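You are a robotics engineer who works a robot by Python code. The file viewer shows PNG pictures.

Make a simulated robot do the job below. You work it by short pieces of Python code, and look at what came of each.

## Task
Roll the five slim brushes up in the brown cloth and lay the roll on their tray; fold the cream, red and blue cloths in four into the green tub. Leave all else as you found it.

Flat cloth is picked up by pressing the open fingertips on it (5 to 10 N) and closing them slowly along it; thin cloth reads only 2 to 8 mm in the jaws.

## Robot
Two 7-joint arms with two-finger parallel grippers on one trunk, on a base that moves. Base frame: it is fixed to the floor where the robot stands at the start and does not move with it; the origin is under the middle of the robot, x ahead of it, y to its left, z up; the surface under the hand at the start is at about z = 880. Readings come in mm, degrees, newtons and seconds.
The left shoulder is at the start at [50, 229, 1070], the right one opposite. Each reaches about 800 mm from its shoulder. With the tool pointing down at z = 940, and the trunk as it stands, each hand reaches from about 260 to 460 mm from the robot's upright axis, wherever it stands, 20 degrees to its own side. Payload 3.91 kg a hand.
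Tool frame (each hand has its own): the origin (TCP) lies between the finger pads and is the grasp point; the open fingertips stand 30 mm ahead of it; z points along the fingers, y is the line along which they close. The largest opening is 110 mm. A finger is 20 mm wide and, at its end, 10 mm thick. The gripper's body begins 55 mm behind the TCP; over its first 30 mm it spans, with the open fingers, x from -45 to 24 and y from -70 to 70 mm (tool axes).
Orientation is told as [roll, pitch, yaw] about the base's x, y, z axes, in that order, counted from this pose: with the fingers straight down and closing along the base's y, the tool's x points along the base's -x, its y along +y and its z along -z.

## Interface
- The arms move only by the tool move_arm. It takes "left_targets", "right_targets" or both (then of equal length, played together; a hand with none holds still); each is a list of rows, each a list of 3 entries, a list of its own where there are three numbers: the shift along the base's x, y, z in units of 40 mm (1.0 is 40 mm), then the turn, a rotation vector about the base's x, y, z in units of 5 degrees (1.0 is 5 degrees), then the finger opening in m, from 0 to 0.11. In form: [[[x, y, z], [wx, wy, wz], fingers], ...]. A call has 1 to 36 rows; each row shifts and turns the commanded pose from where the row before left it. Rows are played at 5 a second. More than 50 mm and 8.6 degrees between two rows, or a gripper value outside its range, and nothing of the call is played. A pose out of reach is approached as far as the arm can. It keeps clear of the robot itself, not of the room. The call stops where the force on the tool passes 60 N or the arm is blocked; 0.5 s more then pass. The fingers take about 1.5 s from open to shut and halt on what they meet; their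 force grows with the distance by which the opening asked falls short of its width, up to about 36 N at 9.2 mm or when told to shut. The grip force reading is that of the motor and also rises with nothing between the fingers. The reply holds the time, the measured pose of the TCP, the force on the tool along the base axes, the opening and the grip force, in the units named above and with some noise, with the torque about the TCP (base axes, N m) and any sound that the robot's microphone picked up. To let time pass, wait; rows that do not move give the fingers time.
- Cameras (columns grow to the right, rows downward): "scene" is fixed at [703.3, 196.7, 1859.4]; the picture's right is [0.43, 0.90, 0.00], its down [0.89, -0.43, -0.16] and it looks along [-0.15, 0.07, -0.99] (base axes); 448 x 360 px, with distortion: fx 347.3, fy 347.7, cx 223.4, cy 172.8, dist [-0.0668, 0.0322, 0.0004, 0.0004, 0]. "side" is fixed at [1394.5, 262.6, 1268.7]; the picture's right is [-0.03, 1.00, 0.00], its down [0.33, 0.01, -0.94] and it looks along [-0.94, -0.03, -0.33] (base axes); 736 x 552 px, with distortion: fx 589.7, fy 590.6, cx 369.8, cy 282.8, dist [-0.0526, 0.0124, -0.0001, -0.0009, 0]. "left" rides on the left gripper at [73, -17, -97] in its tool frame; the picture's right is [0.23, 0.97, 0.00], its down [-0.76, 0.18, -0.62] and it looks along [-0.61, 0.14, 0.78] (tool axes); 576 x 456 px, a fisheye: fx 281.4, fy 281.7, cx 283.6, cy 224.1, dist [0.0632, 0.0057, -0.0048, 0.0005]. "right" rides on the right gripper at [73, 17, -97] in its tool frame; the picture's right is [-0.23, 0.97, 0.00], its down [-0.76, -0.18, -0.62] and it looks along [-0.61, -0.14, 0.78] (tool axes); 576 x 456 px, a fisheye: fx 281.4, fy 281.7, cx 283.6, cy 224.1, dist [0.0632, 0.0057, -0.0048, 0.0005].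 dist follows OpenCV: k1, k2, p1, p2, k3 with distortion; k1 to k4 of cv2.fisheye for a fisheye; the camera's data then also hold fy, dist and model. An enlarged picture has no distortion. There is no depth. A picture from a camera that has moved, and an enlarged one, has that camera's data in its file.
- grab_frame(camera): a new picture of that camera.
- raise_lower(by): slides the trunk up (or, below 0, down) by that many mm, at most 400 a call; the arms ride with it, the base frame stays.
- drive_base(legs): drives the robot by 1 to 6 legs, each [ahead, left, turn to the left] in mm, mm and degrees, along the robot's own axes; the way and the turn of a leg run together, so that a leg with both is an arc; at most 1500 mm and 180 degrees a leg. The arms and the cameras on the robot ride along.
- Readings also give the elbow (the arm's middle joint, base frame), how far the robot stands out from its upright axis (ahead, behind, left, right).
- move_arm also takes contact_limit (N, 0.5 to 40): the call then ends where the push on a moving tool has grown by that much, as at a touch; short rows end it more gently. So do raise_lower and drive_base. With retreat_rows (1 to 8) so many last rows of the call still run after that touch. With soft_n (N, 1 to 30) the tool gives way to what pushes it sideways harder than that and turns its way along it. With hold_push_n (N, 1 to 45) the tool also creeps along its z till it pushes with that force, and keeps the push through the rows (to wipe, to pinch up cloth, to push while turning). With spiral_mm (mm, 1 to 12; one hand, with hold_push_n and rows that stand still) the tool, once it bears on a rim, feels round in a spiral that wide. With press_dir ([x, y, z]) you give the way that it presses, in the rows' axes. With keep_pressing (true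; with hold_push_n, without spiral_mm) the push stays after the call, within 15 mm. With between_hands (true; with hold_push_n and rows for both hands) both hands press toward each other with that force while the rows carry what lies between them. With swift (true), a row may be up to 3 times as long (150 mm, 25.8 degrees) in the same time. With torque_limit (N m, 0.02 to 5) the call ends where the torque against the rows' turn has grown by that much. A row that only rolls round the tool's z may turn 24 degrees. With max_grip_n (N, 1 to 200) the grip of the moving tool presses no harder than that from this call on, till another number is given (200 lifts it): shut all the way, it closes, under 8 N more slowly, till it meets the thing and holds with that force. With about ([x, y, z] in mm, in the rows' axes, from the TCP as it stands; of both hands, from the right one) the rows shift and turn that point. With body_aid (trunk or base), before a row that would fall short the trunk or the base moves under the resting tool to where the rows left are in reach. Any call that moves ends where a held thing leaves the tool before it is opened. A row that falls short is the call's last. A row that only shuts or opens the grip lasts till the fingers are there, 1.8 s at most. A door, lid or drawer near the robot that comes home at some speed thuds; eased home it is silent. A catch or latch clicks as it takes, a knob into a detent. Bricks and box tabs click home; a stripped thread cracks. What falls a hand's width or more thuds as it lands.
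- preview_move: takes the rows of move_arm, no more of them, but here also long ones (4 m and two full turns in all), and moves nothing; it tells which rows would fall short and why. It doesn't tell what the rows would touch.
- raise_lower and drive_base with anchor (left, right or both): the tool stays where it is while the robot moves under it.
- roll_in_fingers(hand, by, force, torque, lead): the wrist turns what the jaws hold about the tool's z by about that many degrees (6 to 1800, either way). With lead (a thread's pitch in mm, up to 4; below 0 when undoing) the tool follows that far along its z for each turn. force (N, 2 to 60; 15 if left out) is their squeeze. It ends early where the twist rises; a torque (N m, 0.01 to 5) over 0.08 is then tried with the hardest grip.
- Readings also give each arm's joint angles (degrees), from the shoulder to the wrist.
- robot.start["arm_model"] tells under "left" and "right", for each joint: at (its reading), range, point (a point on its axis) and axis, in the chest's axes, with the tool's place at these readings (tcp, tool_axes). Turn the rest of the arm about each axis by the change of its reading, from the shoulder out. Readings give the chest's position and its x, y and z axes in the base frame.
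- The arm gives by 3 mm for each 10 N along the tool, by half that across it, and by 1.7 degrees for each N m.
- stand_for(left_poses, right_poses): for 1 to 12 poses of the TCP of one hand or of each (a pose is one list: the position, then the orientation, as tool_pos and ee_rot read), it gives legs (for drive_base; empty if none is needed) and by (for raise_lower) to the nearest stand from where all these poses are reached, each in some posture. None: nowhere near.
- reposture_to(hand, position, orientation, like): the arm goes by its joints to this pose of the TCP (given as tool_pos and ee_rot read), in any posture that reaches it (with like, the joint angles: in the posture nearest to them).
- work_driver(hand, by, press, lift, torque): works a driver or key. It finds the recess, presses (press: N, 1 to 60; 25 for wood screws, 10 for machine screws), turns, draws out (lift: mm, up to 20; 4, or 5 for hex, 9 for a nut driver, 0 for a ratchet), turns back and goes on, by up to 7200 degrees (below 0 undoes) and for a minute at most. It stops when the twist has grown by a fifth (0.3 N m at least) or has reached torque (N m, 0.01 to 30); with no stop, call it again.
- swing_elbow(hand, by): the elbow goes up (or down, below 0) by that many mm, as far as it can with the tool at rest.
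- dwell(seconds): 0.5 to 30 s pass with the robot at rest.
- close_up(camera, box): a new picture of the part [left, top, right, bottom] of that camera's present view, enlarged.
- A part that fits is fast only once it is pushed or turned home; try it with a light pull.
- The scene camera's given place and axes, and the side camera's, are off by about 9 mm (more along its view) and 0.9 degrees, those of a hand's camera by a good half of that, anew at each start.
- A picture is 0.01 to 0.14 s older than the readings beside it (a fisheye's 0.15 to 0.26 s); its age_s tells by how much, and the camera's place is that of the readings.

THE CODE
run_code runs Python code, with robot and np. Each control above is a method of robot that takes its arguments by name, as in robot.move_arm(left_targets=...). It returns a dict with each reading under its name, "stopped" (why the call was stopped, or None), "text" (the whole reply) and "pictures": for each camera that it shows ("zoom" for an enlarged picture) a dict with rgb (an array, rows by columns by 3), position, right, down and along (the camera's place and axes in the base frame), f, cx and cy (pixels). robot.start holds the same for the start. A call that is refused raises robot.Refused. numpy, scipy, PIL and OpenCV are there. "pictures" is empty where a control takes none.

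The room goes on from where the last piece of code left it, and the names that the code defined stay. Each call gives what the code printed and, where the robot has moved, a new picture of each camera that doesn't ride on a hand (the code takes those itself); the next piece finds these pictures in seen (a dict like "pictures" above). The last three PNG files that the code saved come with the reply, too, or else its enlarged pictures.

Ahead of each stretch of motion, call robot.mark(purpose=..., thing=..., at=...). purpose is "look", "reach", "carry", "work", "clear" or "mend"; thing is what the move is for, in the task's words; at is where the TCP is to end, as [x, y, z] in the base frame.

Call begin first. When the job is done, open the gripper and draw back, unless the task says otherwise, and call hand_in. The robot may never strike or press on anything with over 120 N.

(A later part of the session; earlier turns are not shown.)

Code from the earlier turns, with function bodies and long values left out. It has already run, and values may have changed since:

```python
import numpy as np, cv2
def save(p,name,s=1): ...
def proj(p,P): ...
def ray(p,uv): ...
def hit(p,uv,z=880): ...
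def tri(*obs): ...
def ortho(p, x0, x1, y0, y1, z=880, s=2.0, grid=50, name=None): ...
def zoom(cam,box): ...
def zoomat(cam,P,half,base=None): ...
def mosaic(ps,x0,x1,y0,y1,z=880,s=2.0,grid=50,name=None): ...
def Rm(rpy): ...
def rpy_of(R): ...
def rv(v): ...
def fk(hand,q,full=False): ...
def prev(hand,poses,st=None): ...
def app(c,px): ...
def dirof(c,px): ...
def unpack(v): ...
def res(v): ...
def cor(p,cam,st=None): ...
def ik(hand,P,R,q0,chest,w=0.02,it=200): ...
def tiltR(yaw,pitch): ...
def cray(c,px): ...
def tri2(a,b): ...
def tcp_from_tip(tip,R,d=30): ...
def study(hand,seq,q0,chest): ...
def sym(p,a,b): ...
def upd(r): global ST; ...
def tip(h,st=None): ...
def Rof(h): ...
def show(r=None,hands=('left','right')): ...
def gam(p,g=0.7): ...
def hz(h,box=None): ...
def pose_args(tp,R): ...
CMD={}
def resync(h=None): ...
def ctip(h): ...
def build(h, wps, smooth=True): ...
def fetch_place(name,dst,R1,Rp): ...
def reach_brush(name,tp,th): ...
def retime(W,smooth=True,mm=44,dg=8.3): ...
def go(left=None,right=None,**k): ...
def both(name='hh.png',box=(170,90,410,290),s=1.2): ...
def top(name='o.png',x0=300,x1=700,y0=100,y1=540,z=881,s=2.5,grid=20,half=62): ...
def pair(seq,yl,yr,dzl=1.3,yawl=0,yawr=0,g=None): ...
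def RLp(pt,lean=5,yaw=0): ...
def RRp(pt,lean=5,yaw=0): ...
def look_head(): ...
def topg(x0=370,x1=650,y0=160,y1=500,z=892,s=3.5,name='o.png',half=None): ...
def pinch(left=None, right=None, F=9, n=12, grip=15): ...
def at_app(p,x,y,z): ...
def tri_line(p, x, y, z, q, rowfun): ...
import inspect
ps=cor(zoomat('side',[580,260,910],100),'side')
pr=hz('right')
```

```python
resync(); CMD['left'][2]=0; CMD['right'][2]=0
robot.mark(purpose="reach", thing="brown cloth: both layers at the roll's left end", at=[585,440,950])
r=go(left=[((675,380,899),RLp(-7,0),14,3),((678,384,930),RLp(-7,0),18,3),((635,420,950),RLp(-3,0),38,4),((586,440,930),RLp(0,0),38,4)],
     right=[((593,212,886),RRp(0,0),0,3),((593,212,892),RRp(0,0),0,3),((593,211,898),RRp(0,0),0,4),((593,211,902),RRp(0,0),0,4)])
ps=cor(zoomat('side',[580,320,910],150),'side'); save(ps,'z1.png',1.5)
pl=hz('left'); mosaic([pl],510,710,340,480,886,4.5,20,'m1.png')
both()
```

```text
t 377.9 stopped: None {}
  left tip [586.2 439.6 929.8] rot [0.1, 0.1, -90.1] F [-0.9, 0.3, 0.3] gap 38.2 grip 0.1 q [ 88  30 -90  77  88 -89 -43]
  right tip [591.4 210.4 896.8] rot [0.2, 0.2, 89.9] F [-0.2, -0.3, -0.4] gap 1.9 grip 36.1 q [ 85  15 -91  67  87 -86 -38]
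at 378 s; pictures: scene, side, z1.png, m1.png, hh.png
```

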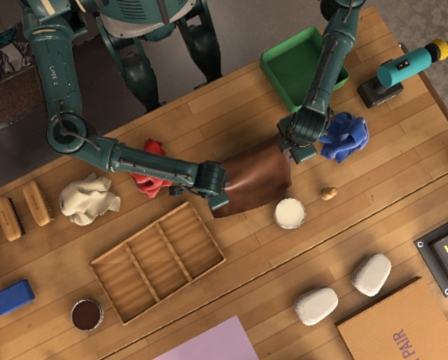

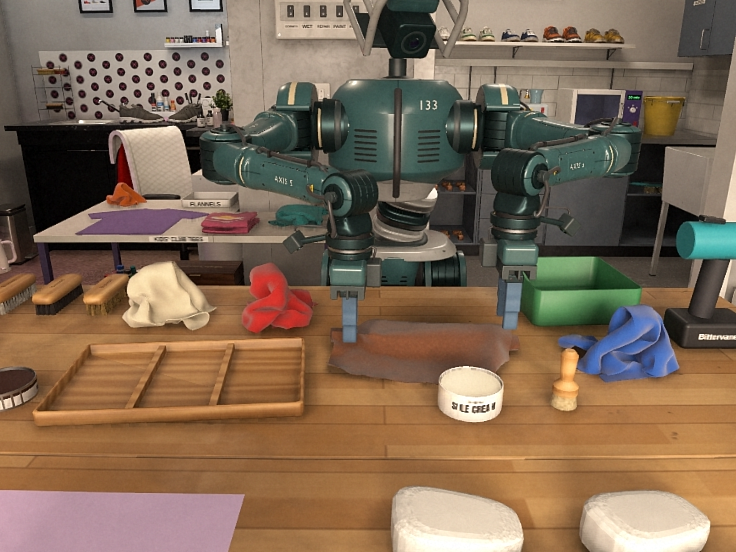

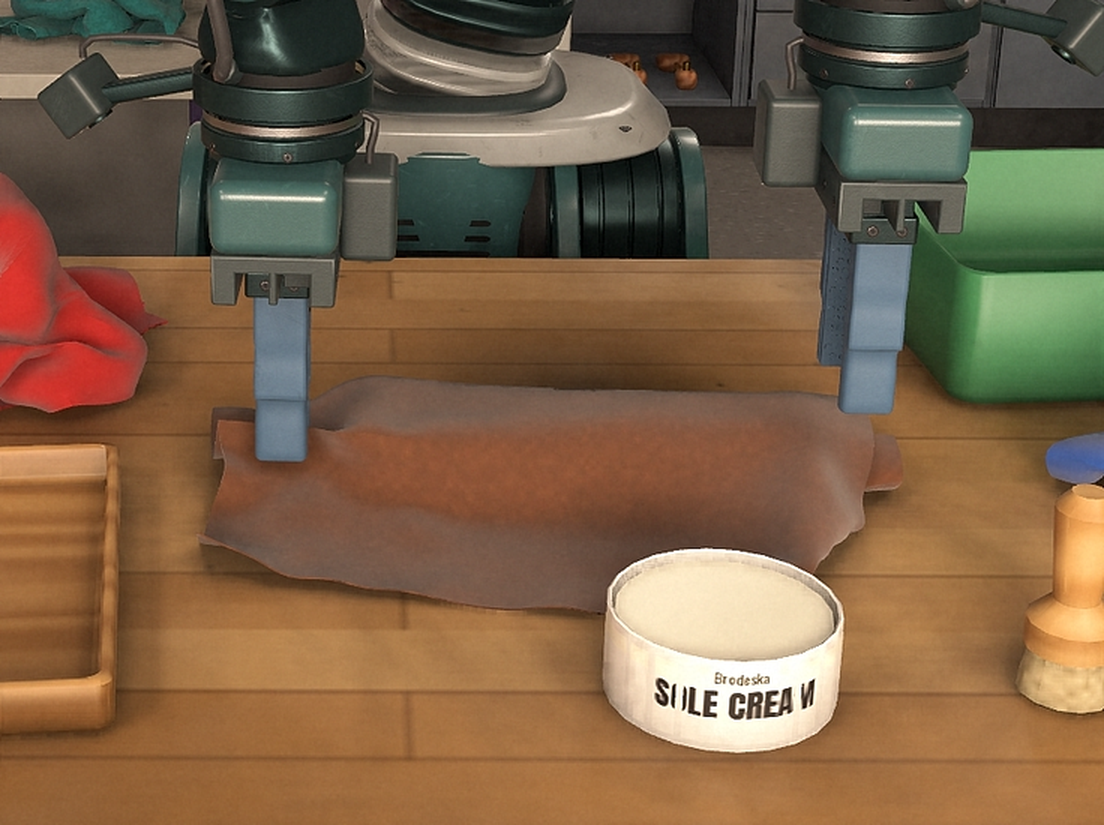

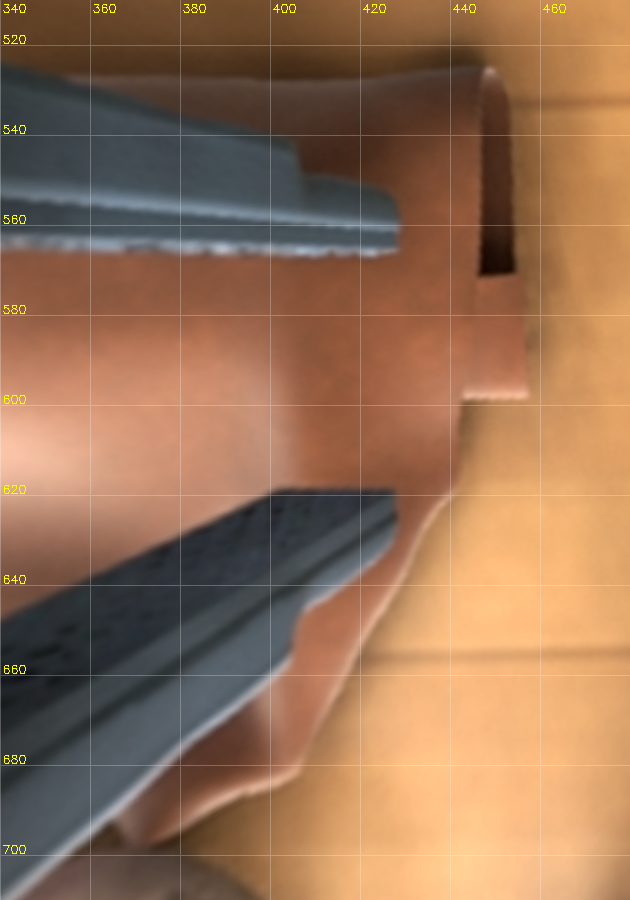

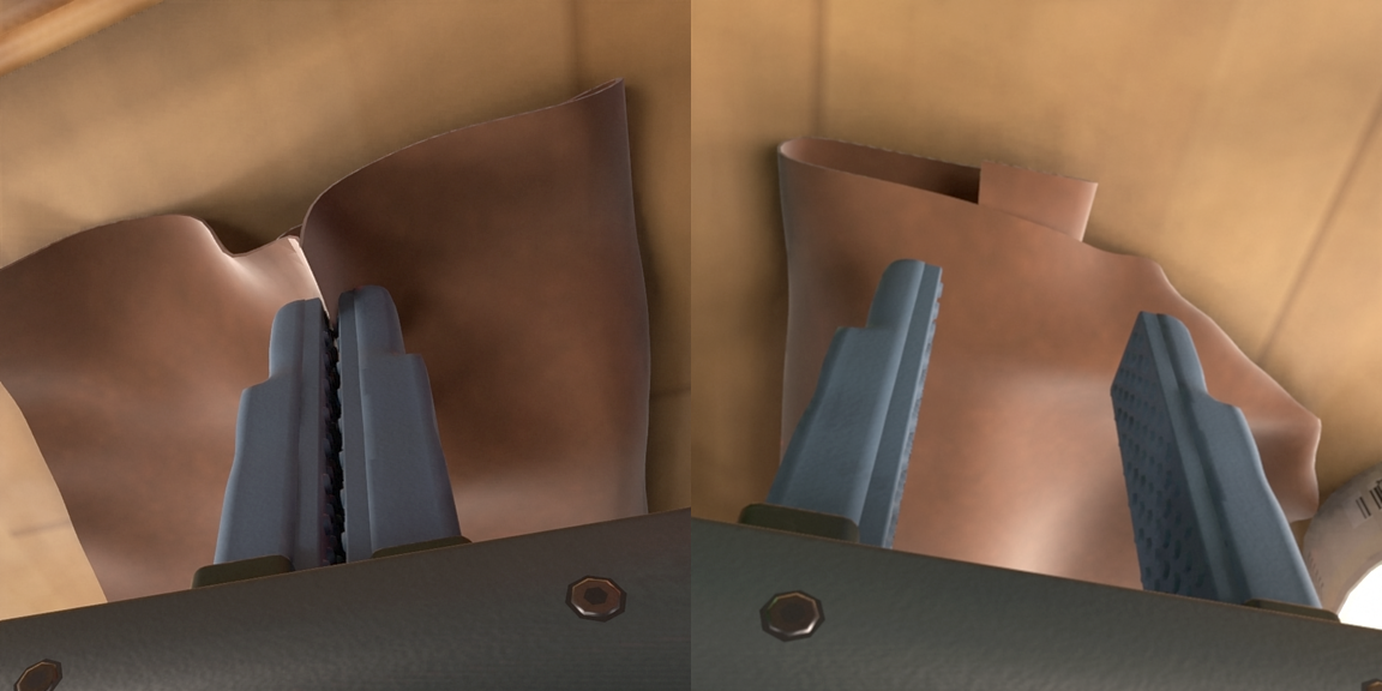

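```python
pr=hz('right',[200,140,320,260]); save(pr,'z3.png',1.5)
r=go(left=[((585,440,905),RLp(0,0),38,3)],quiet=True)
r=go(left=[((585,440,887),RLp(0,0),38,4)], contact_limit=3, check=False)
if not r['stopped']:
    pinch(left=((585,440),RLp(0,0),38,(0,0)), F=9)
ps=cor(zoomat('side',[580,400,910],90),'side'); save(ps,'z1.png',1.5)
both()
```

```text
t 380.2 stopped: None {}
  left tip [585.6 440.6 886.3] rot [0.0, 0.1, -90.1] F [-0.9, 0.3, 0.9] gap 38.2 grip 0.0 q [ 84  29 -92  76  86 -84 -44]
t 391.8 stopped: None {}
  left tip [585.5 438.4 883.2] rot [0.3, 0.0, -89.7] F [0.9, 0.3, 8.0] gap 3.1 grip 36.1 q [ 84  29 -92  76  86 -84 -43]
at 392 s; pictures: scene, side, z3.png, z1.png, hh.png
```

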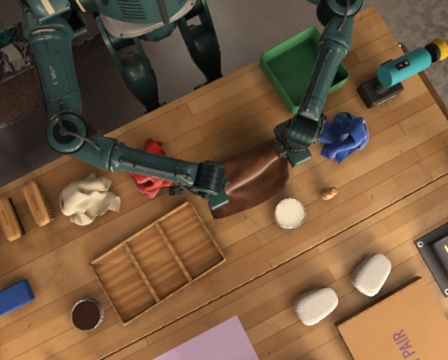

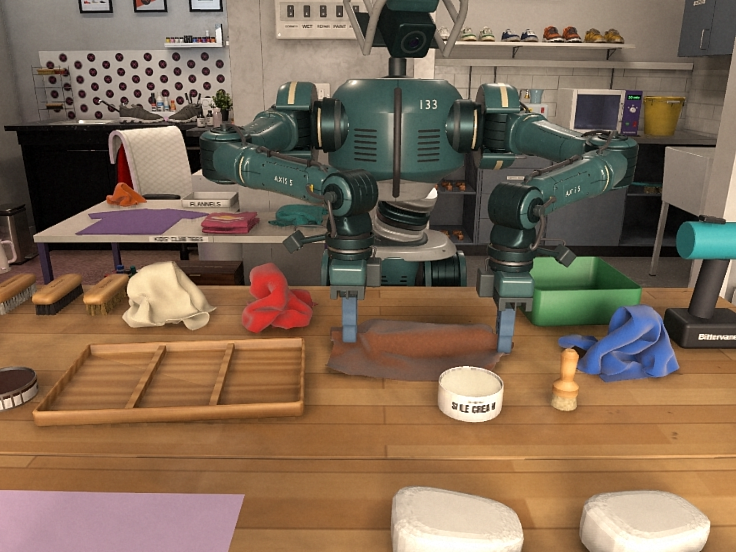

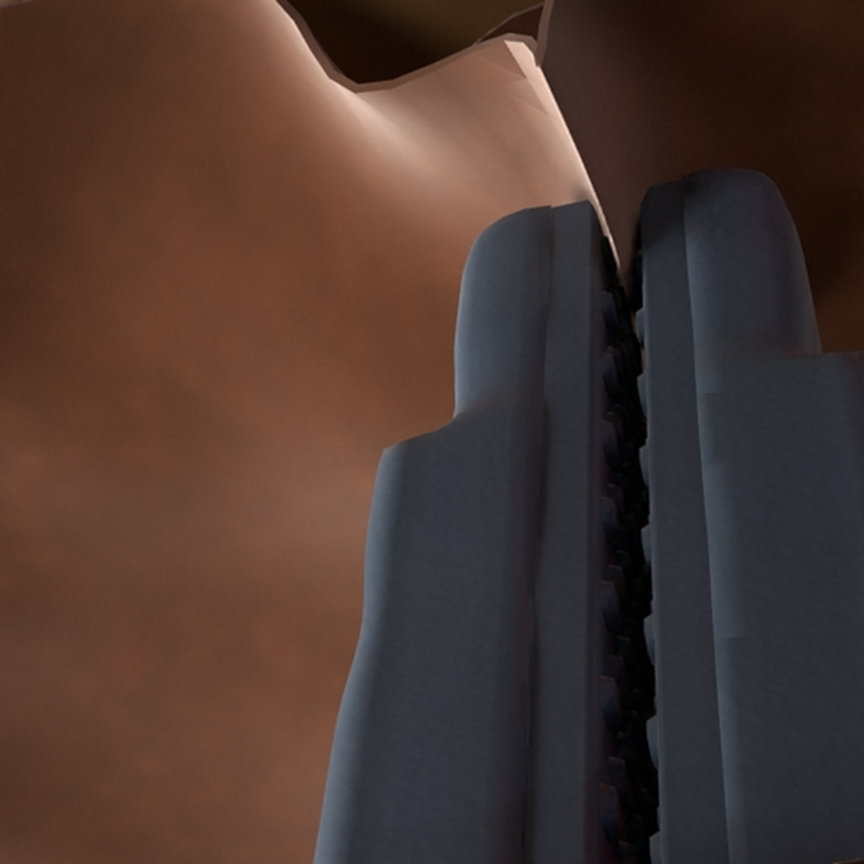

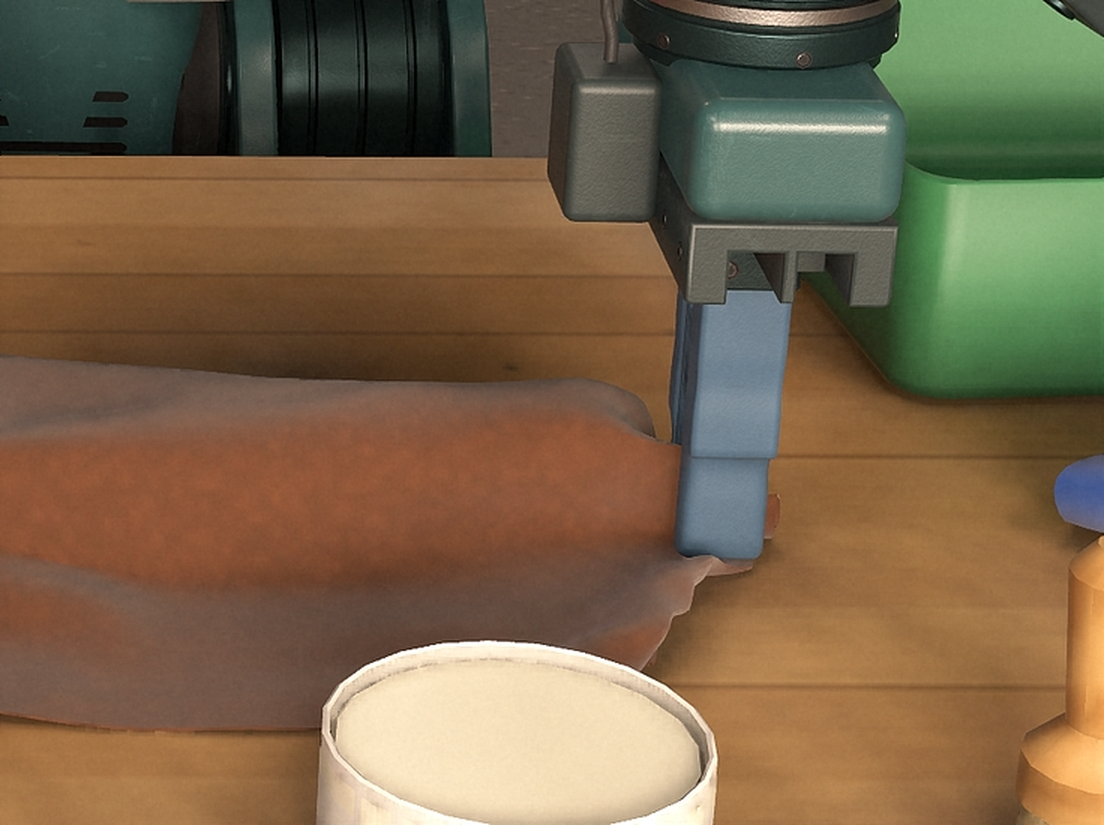

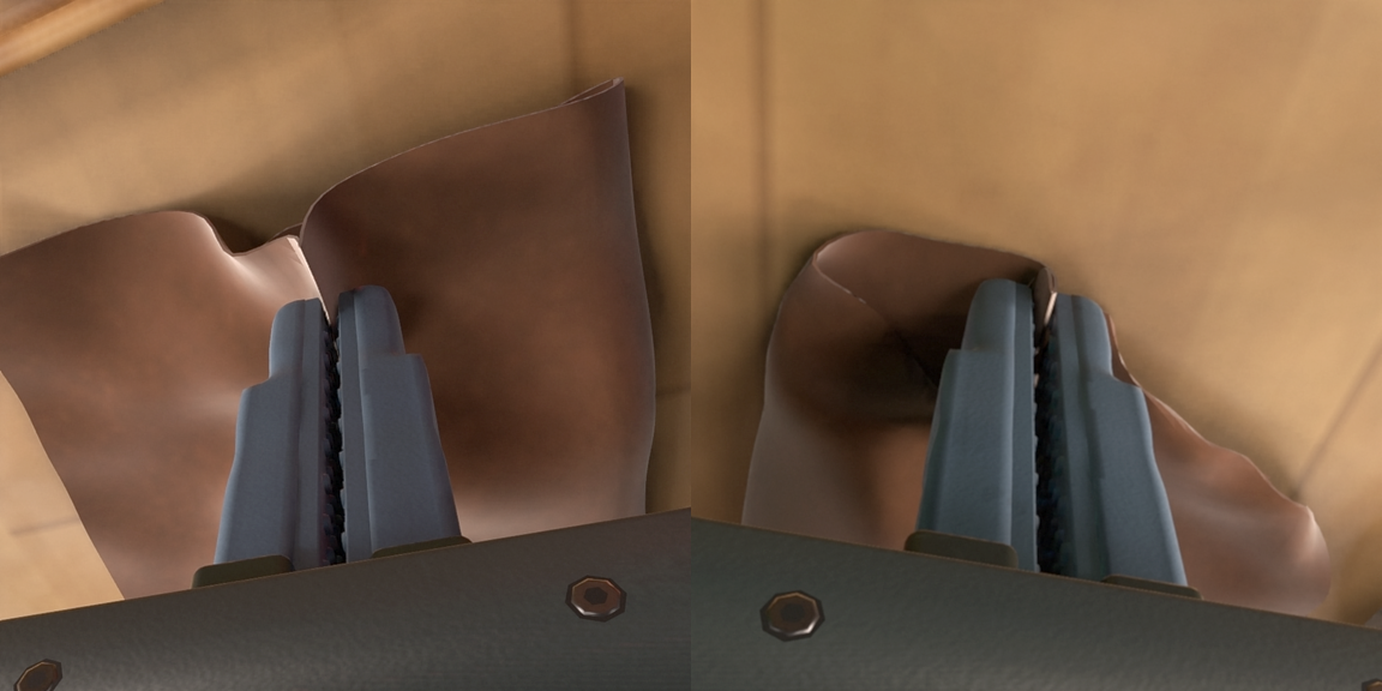

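```python
resync(); CMD['left'][2]=0; CMD['right'][2]=0
robot.mark(purpose="carry", thing="brush roll: lift by its closed seam", at=[572,325,960])
r=go(left=[((584,438,903),RLp(0,0),0,4),((574,437,928),RLp(0,0),0,6)],
     right=[((590,211,901),RRp(0,0),0,4),((578,213,926),RRp(0,0),0,6)])
ps=cor(zoomat('side',[580,320,910],150),'side'); save(ps,'z1.png',1.5)
topg(480,720,150,470,890,3.2)
both()
```

```text
t 394.1 stopped: None {}
  left tip [573.  437.5 922.4] rot [-0.1, 0.1, -90.2] F [-1.2, 0.4, -0.4] gap 3.1 grip 35.9 q [ 87  31 -90  80  88 -88 -41]
  right tip [579.  213.2 925. ] rot [0.1, 0.0, 90.2] F [-0.1, -0.1, -0.2] gap 1.9 grip 35.9 q [ 87  17 -90  72  88 -89 -35]
at 396 s; pictures: scene, side, z1.png, o.png, hh.png
```

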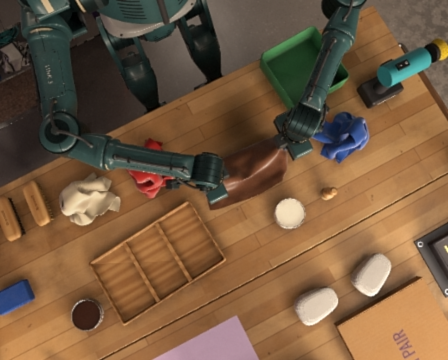

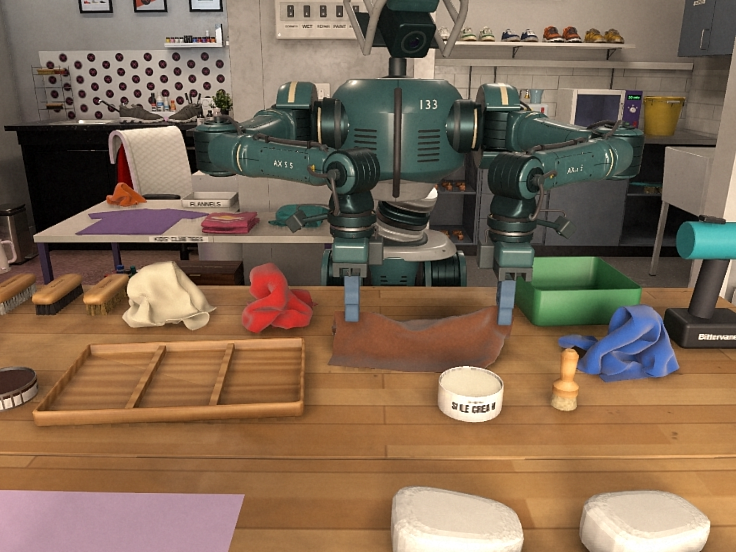

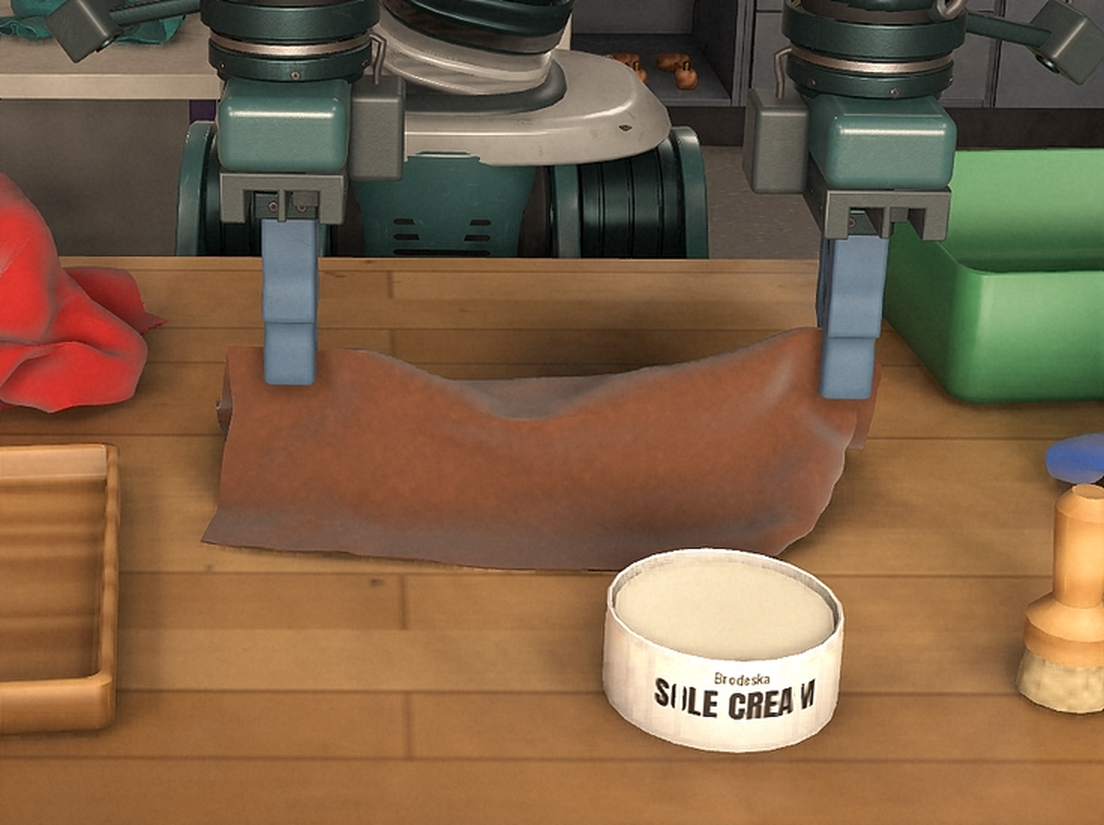

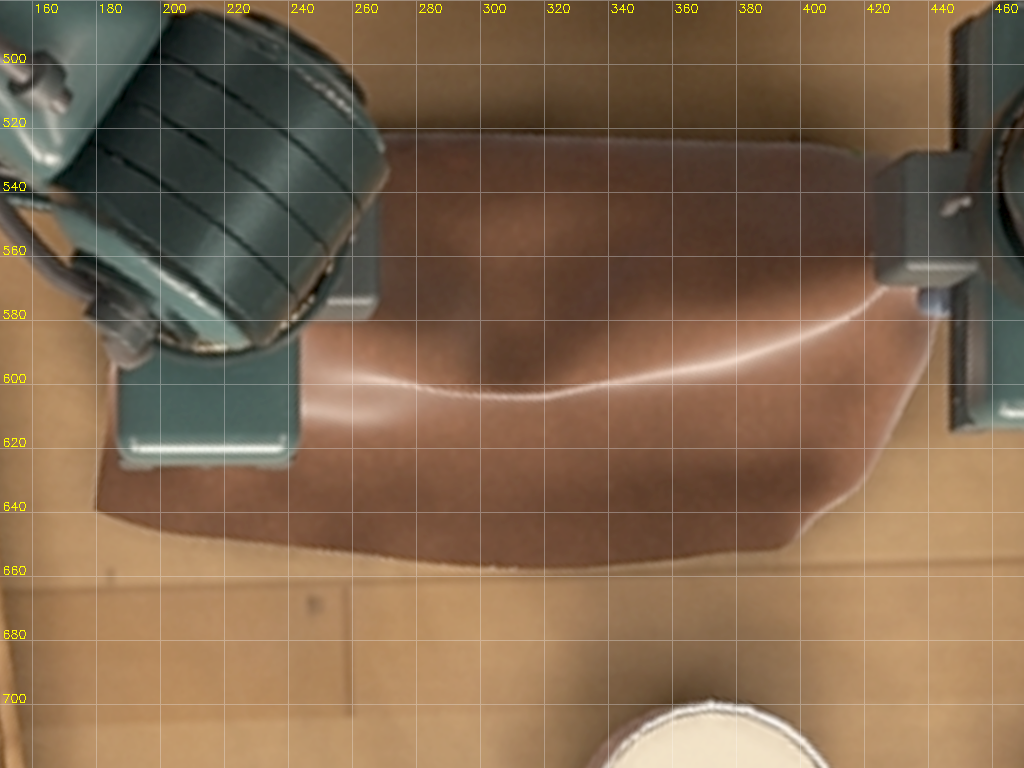

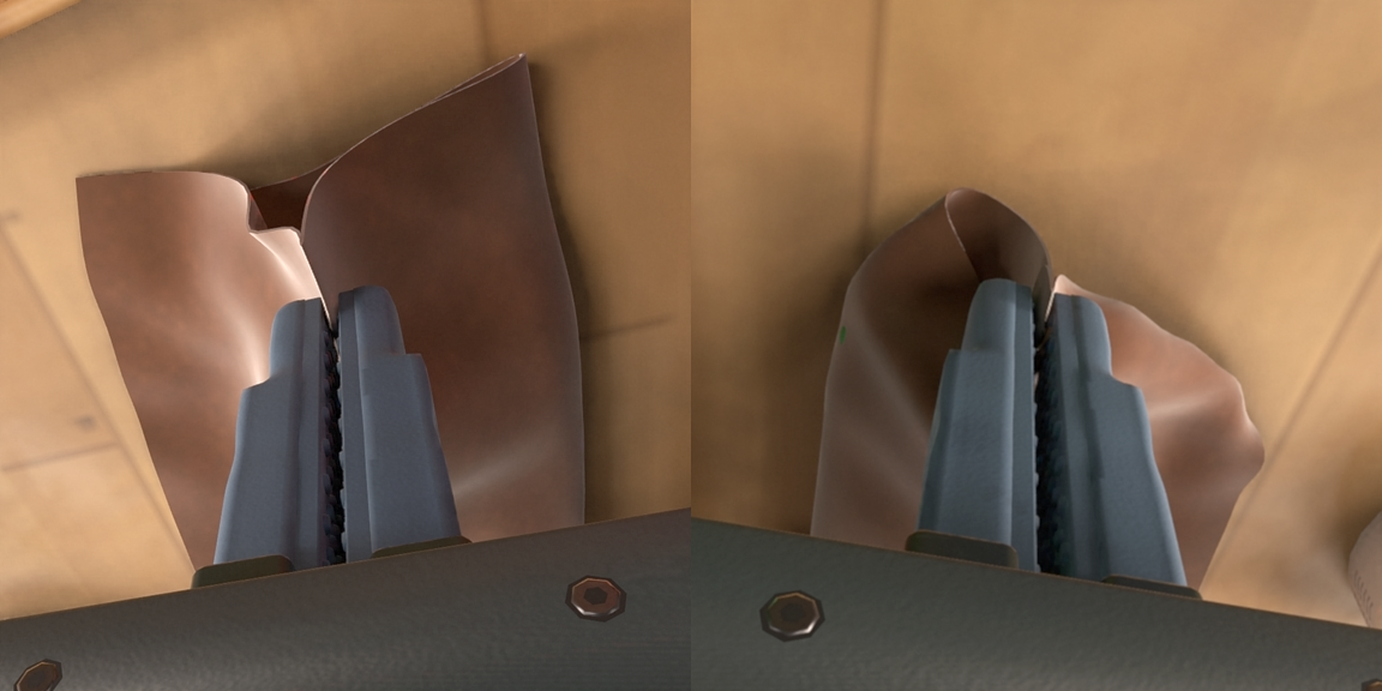

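```python
pr=hz('right')
for P in [(530,178,881),(560,186,881),(590,193,881),(610,198,881),(626,203,881)]:
    print(P, np.round(np.array(proj(pr,np.array(P,float)))*1.2))
mosaic([pr],510,660,150,270,881,6,20,'m1.png')
save(hz('right',[170,100,330,230]),'z3.png',1.5)
save(cor(zoomat('side',[580,205,905],45),'side'),'z1.png',1.3)
```

```text
(530, 178, 881) [[425.  94.]]
(560, 186, 881) [[370. 120.]]
(590, 193, 881) [[317. 145.]]
(610, 198, 881) [[284. 163.]]
(626, 203, 881) [[260. 178.]]
at 399 s; pictures: m1.png, z3.png, z1.png
```

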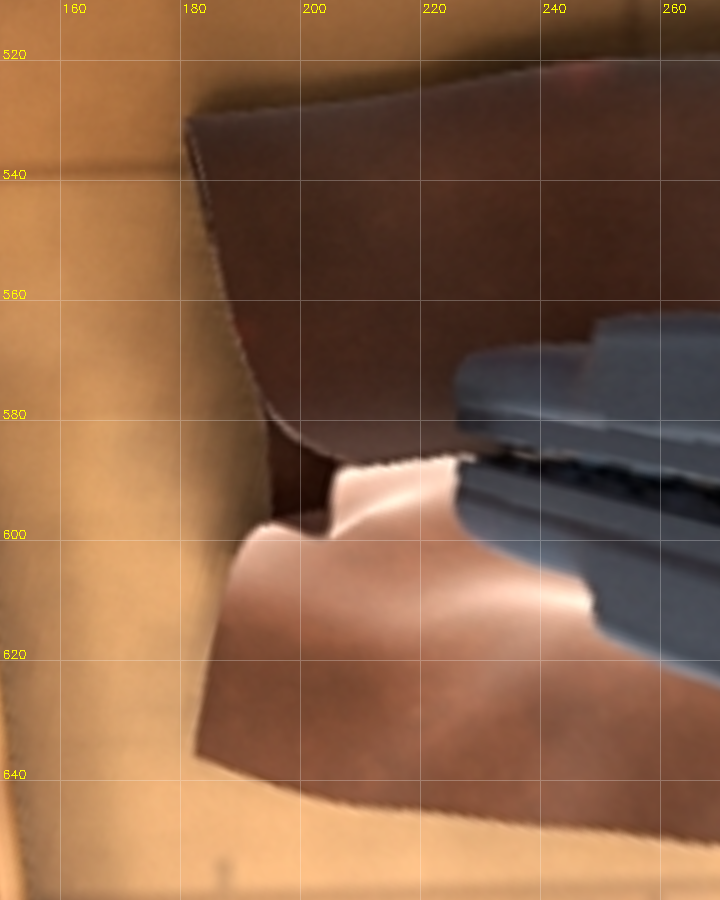

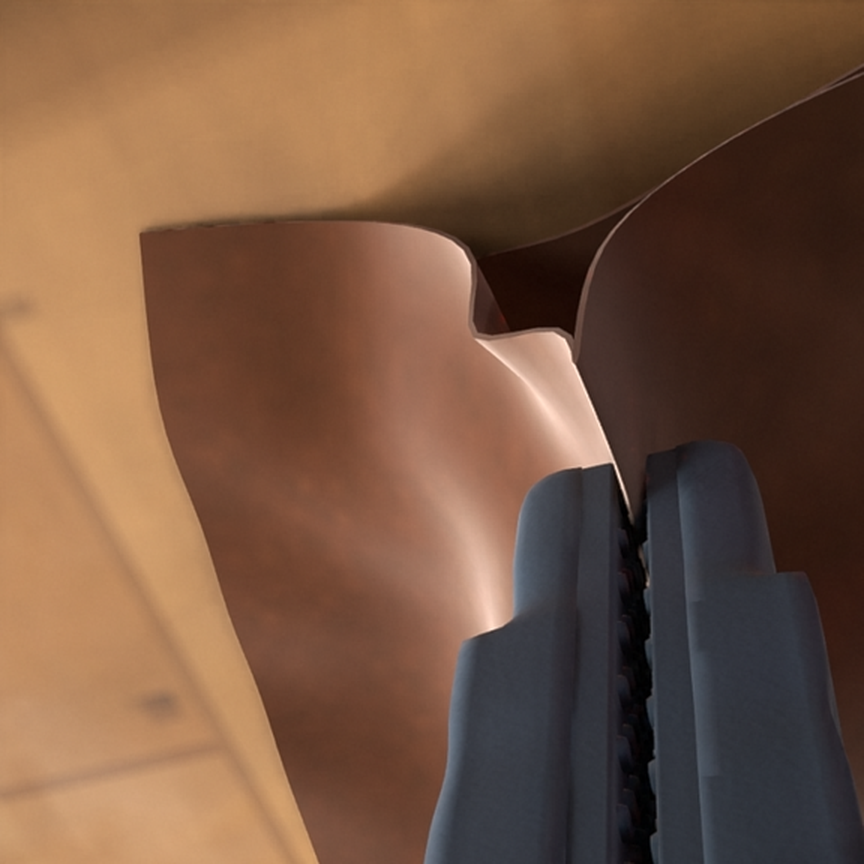

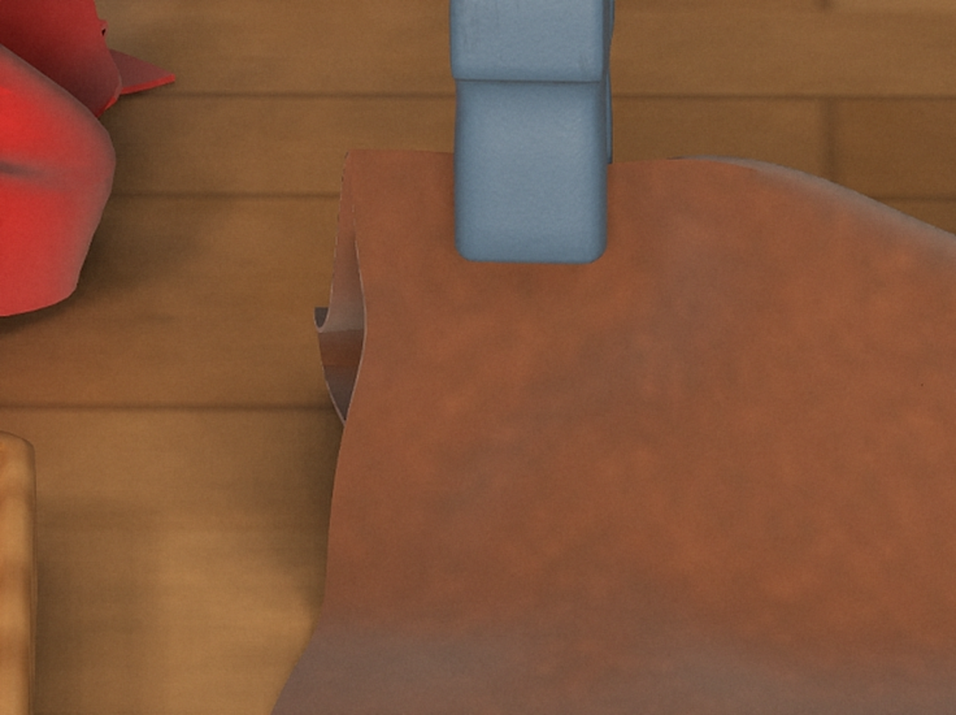

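```python
ps=cor(zoomat('side',[580,205,905],45),'side')
for P in [(530,181,885),(560,187,881),(580,193,881),(595,195,881),(560,185,895),(580,190,900)]:
    print(P, np.round(np.array(proj(ps,np.array(P,float)))*1.3))
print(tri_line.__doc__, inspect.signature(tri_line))
pz=hz('right',[170,100,330,230])
print(tri((ps,np.array((345,420))/1.3),(pz,np.array((560,238))/1.5)))
print(tri((ps,np.array((345,420))/1.3),(pz,np.array((500,254))/1.5)))
print(tri((ps,np.array((345,420))/1.3),(pz,np.array((640,200))/1.5)))
```

```text
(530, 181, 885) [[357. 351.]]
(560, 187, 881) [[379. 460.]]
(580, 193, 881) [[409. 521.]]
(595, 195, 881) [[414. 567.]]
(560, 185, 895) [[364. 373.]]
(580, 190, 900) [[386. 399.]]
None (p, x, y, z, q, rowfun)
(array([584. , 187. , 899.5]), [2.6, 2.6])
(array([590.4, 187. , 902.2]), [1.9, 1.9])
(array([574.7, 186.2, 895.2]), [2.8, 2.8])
at 399 s; pictures: 604_zoom.png, 605_zoom.png
```

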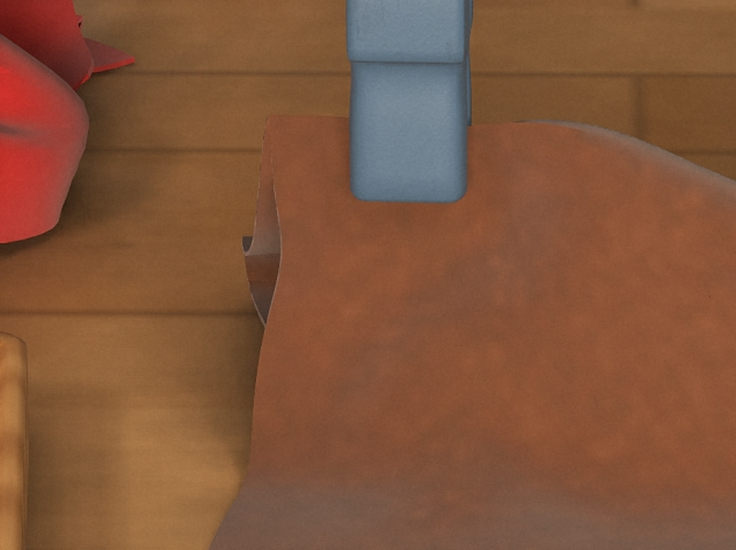

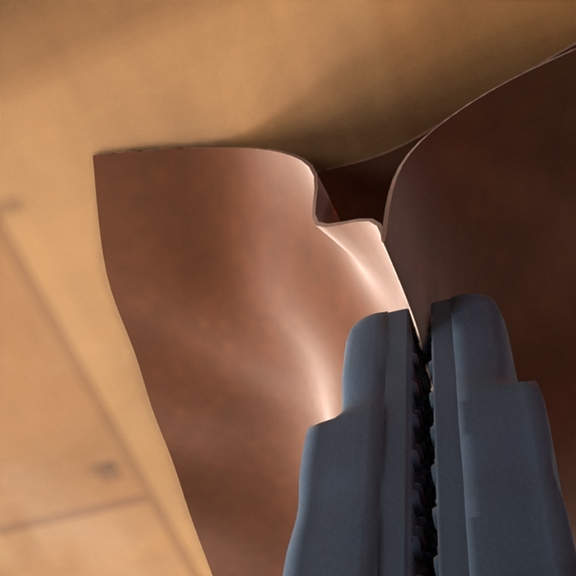

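```python
r=go(left=[((560,437,944),RLp(0,0),0,5)], right=[((560,213,941),RRp(0,0),0,5)])
ps=cor(zoomat('side',[570,320,915],150),'side'); save(ps,'z1.png',1.5)
save(cor(zoomat('side',[570,205,910],45),'side'),'z2.png',1.3)
both()
```

```text
t 400.5 stopped: None {}
  left tip [559.5 438.3 938.7] rot [-0.1, 0.1, -90.2] F [-0.9, 0.2, -0.6] gap 3.1 grip 35.9 q [ 88  33 -89  85  88 -90 -38]
  right tip [561.2 213.  939.9] rot [0.1, -0.1, 90.2] F [0.2, 0.0, 0.0] gap 1.9 grip 35.7 q [ 88  19 -89  78  88 -90 -32]
at 401 s; pictures: scene, side, z1.png, z2.png, hh.png
```

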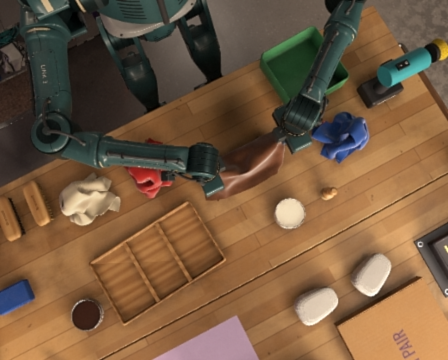

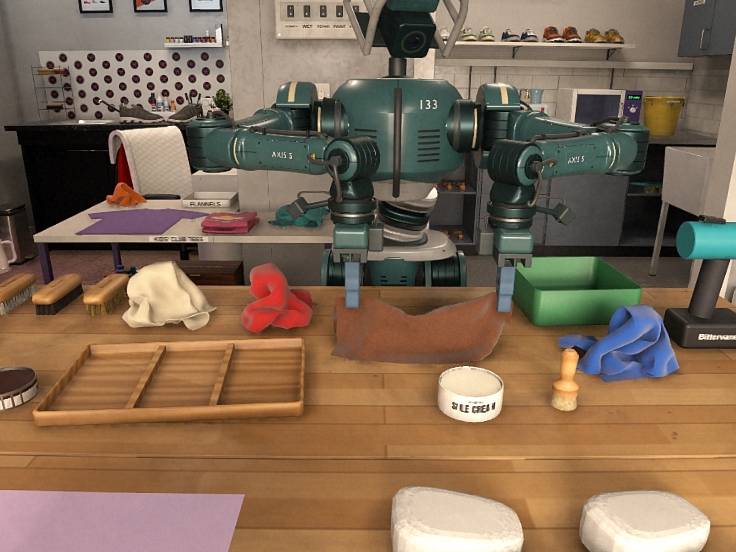

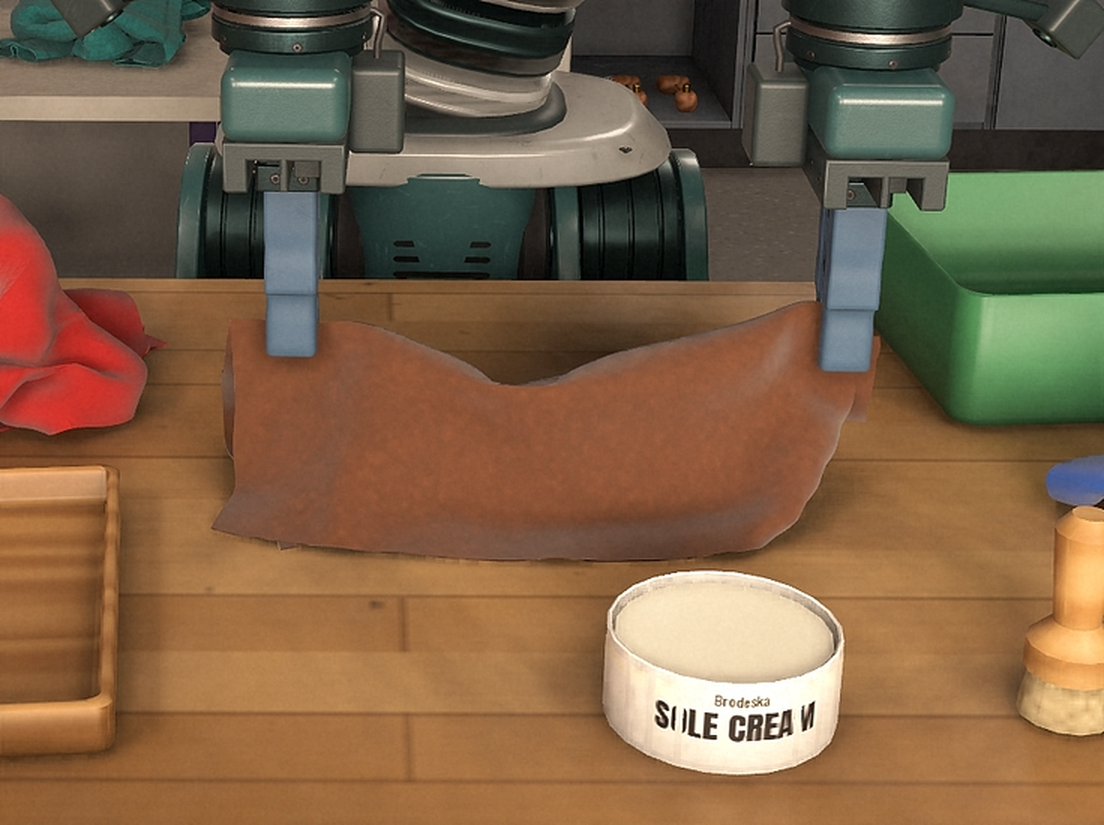

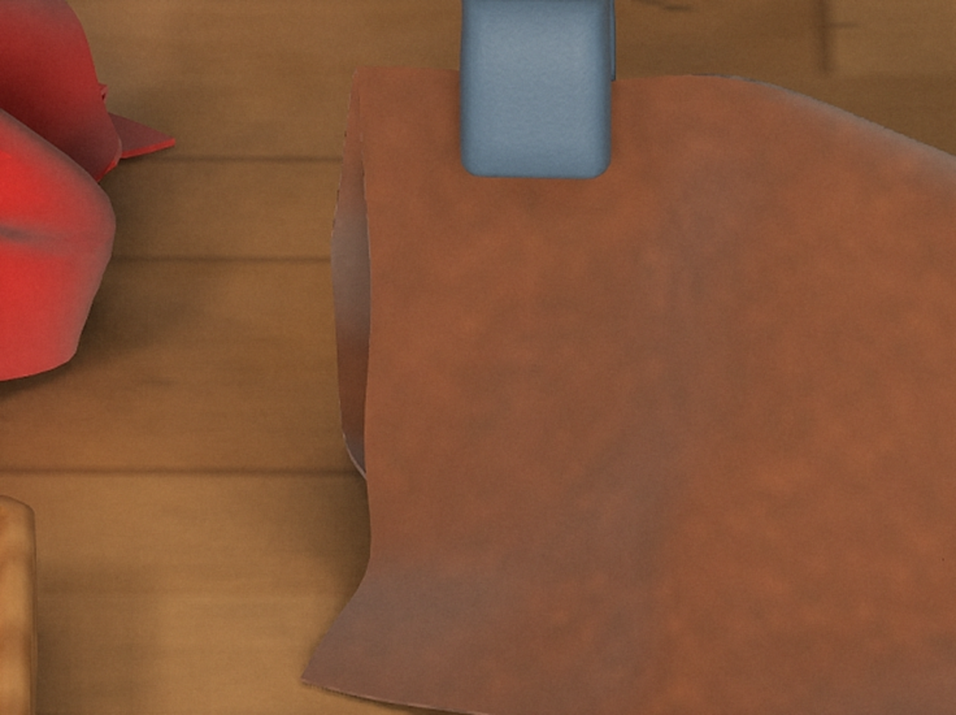

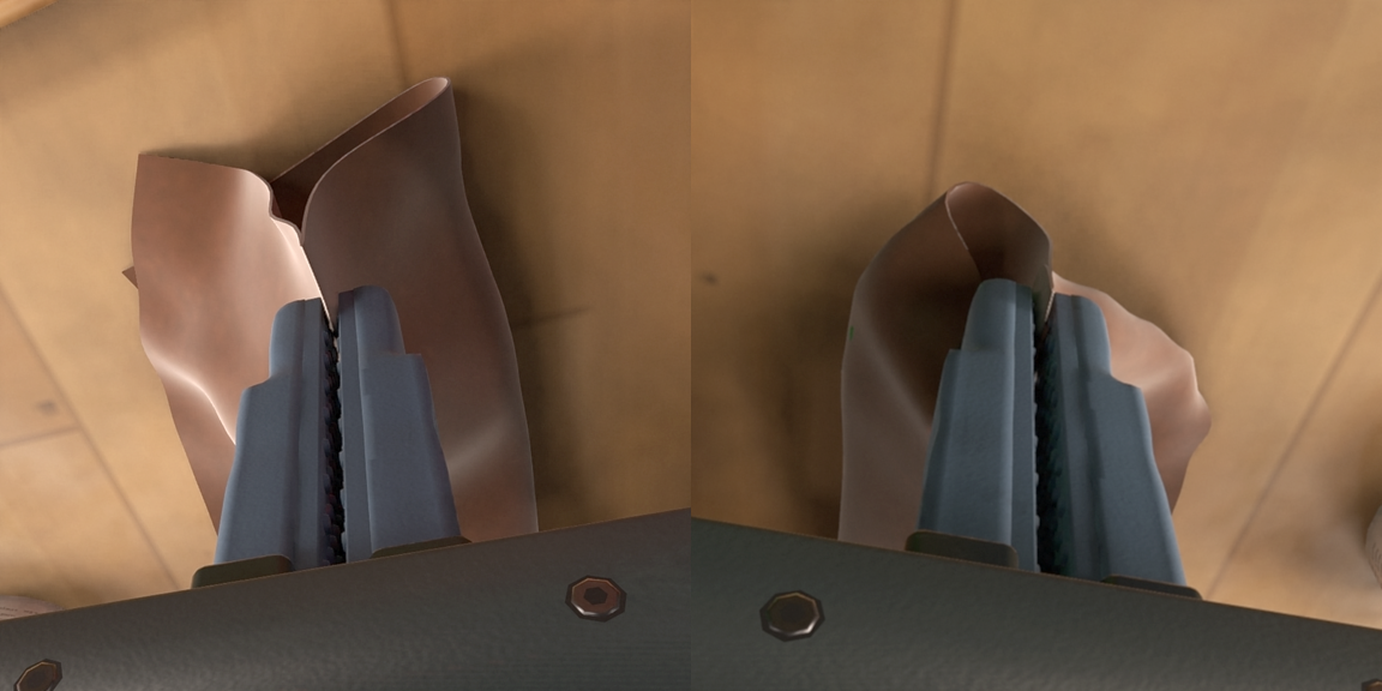

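```python
pr=hz('right')
mosaic([pr],510,660,150,270,881,6,20,'m1.png')
print(hit(pr,np.array((122,272))/1.2,881))
topg(480,680,150,470,890,3.2)
```

```text
[753.4 249.3 881. ]
at 401 s; pictures: m1.png, o.png
```

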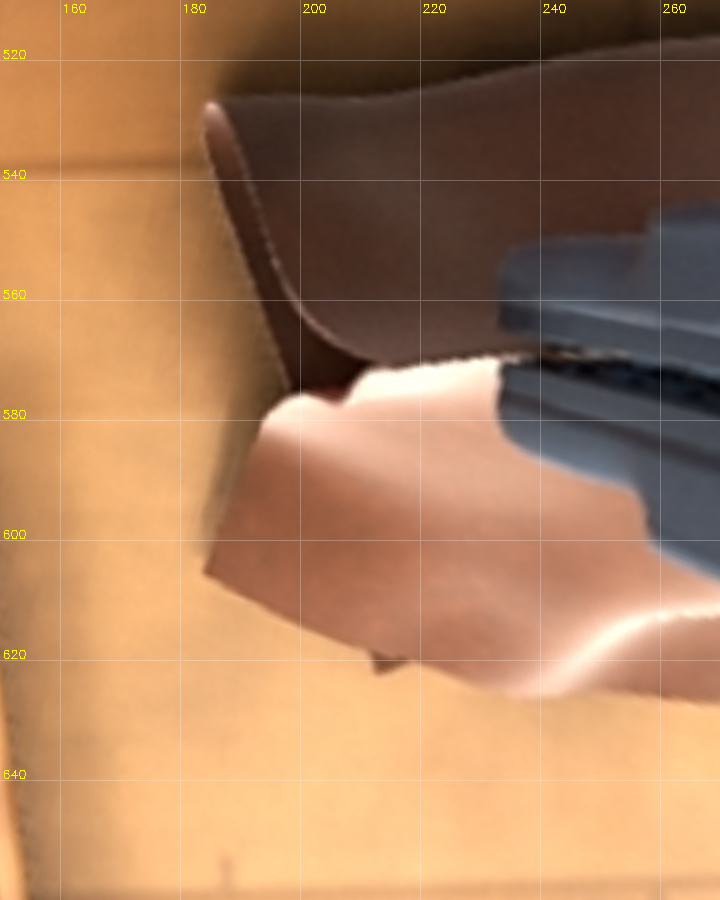

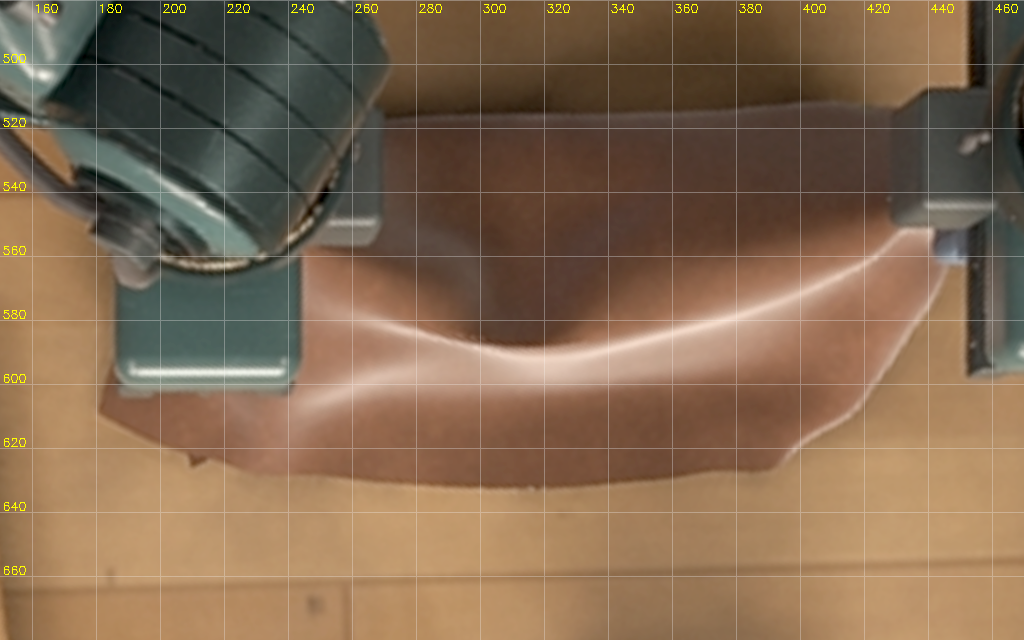

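```python
resync(); CMD['left'][2]=0; CMD['right'][2]=0
robot.mark(purpose="mend", thing="brown cloth: lay the top layer inward to bare the lower corner", at=[592,228,940])
r=go(left=[((575,437,922),RLp(0,0),0,4),((584,437,900),RLp(0,0),0,4)],
     right=[((577,218,930),RRp(0,0,12),0,4),((592,227,911),RRp(0,0,32),0,4)])
ps=cor(zoomat('side',[580,320,910],150),'side'); save(ps,'z1.png',1.5)
pr=hz('right'); mosaic([pr],510,700,150,290,881,5,20,'m1.png')
save(pr,'z2.png',1.6)
```

```text
t 402.8 stopped: None {}
  left tip [583.6 437.  900.1] rot [-0.1, 0.1, -90.2] F [-1.3, 0.3, 0.1] gap 3.1 grip 36.0 q [ 84  29 -90  76  86 -86 -43]
  right tip [591.6 226.4 911. ] rot [0.0, 0.3, 121.8] F [-0.1, -0.1, -0.4] gap 1.9 grip 35.7 q [ 86  13 -91  66  87 -87 -69]
at 403 s; pictures: scene, side, z1.png, m1.png, z2.png
```

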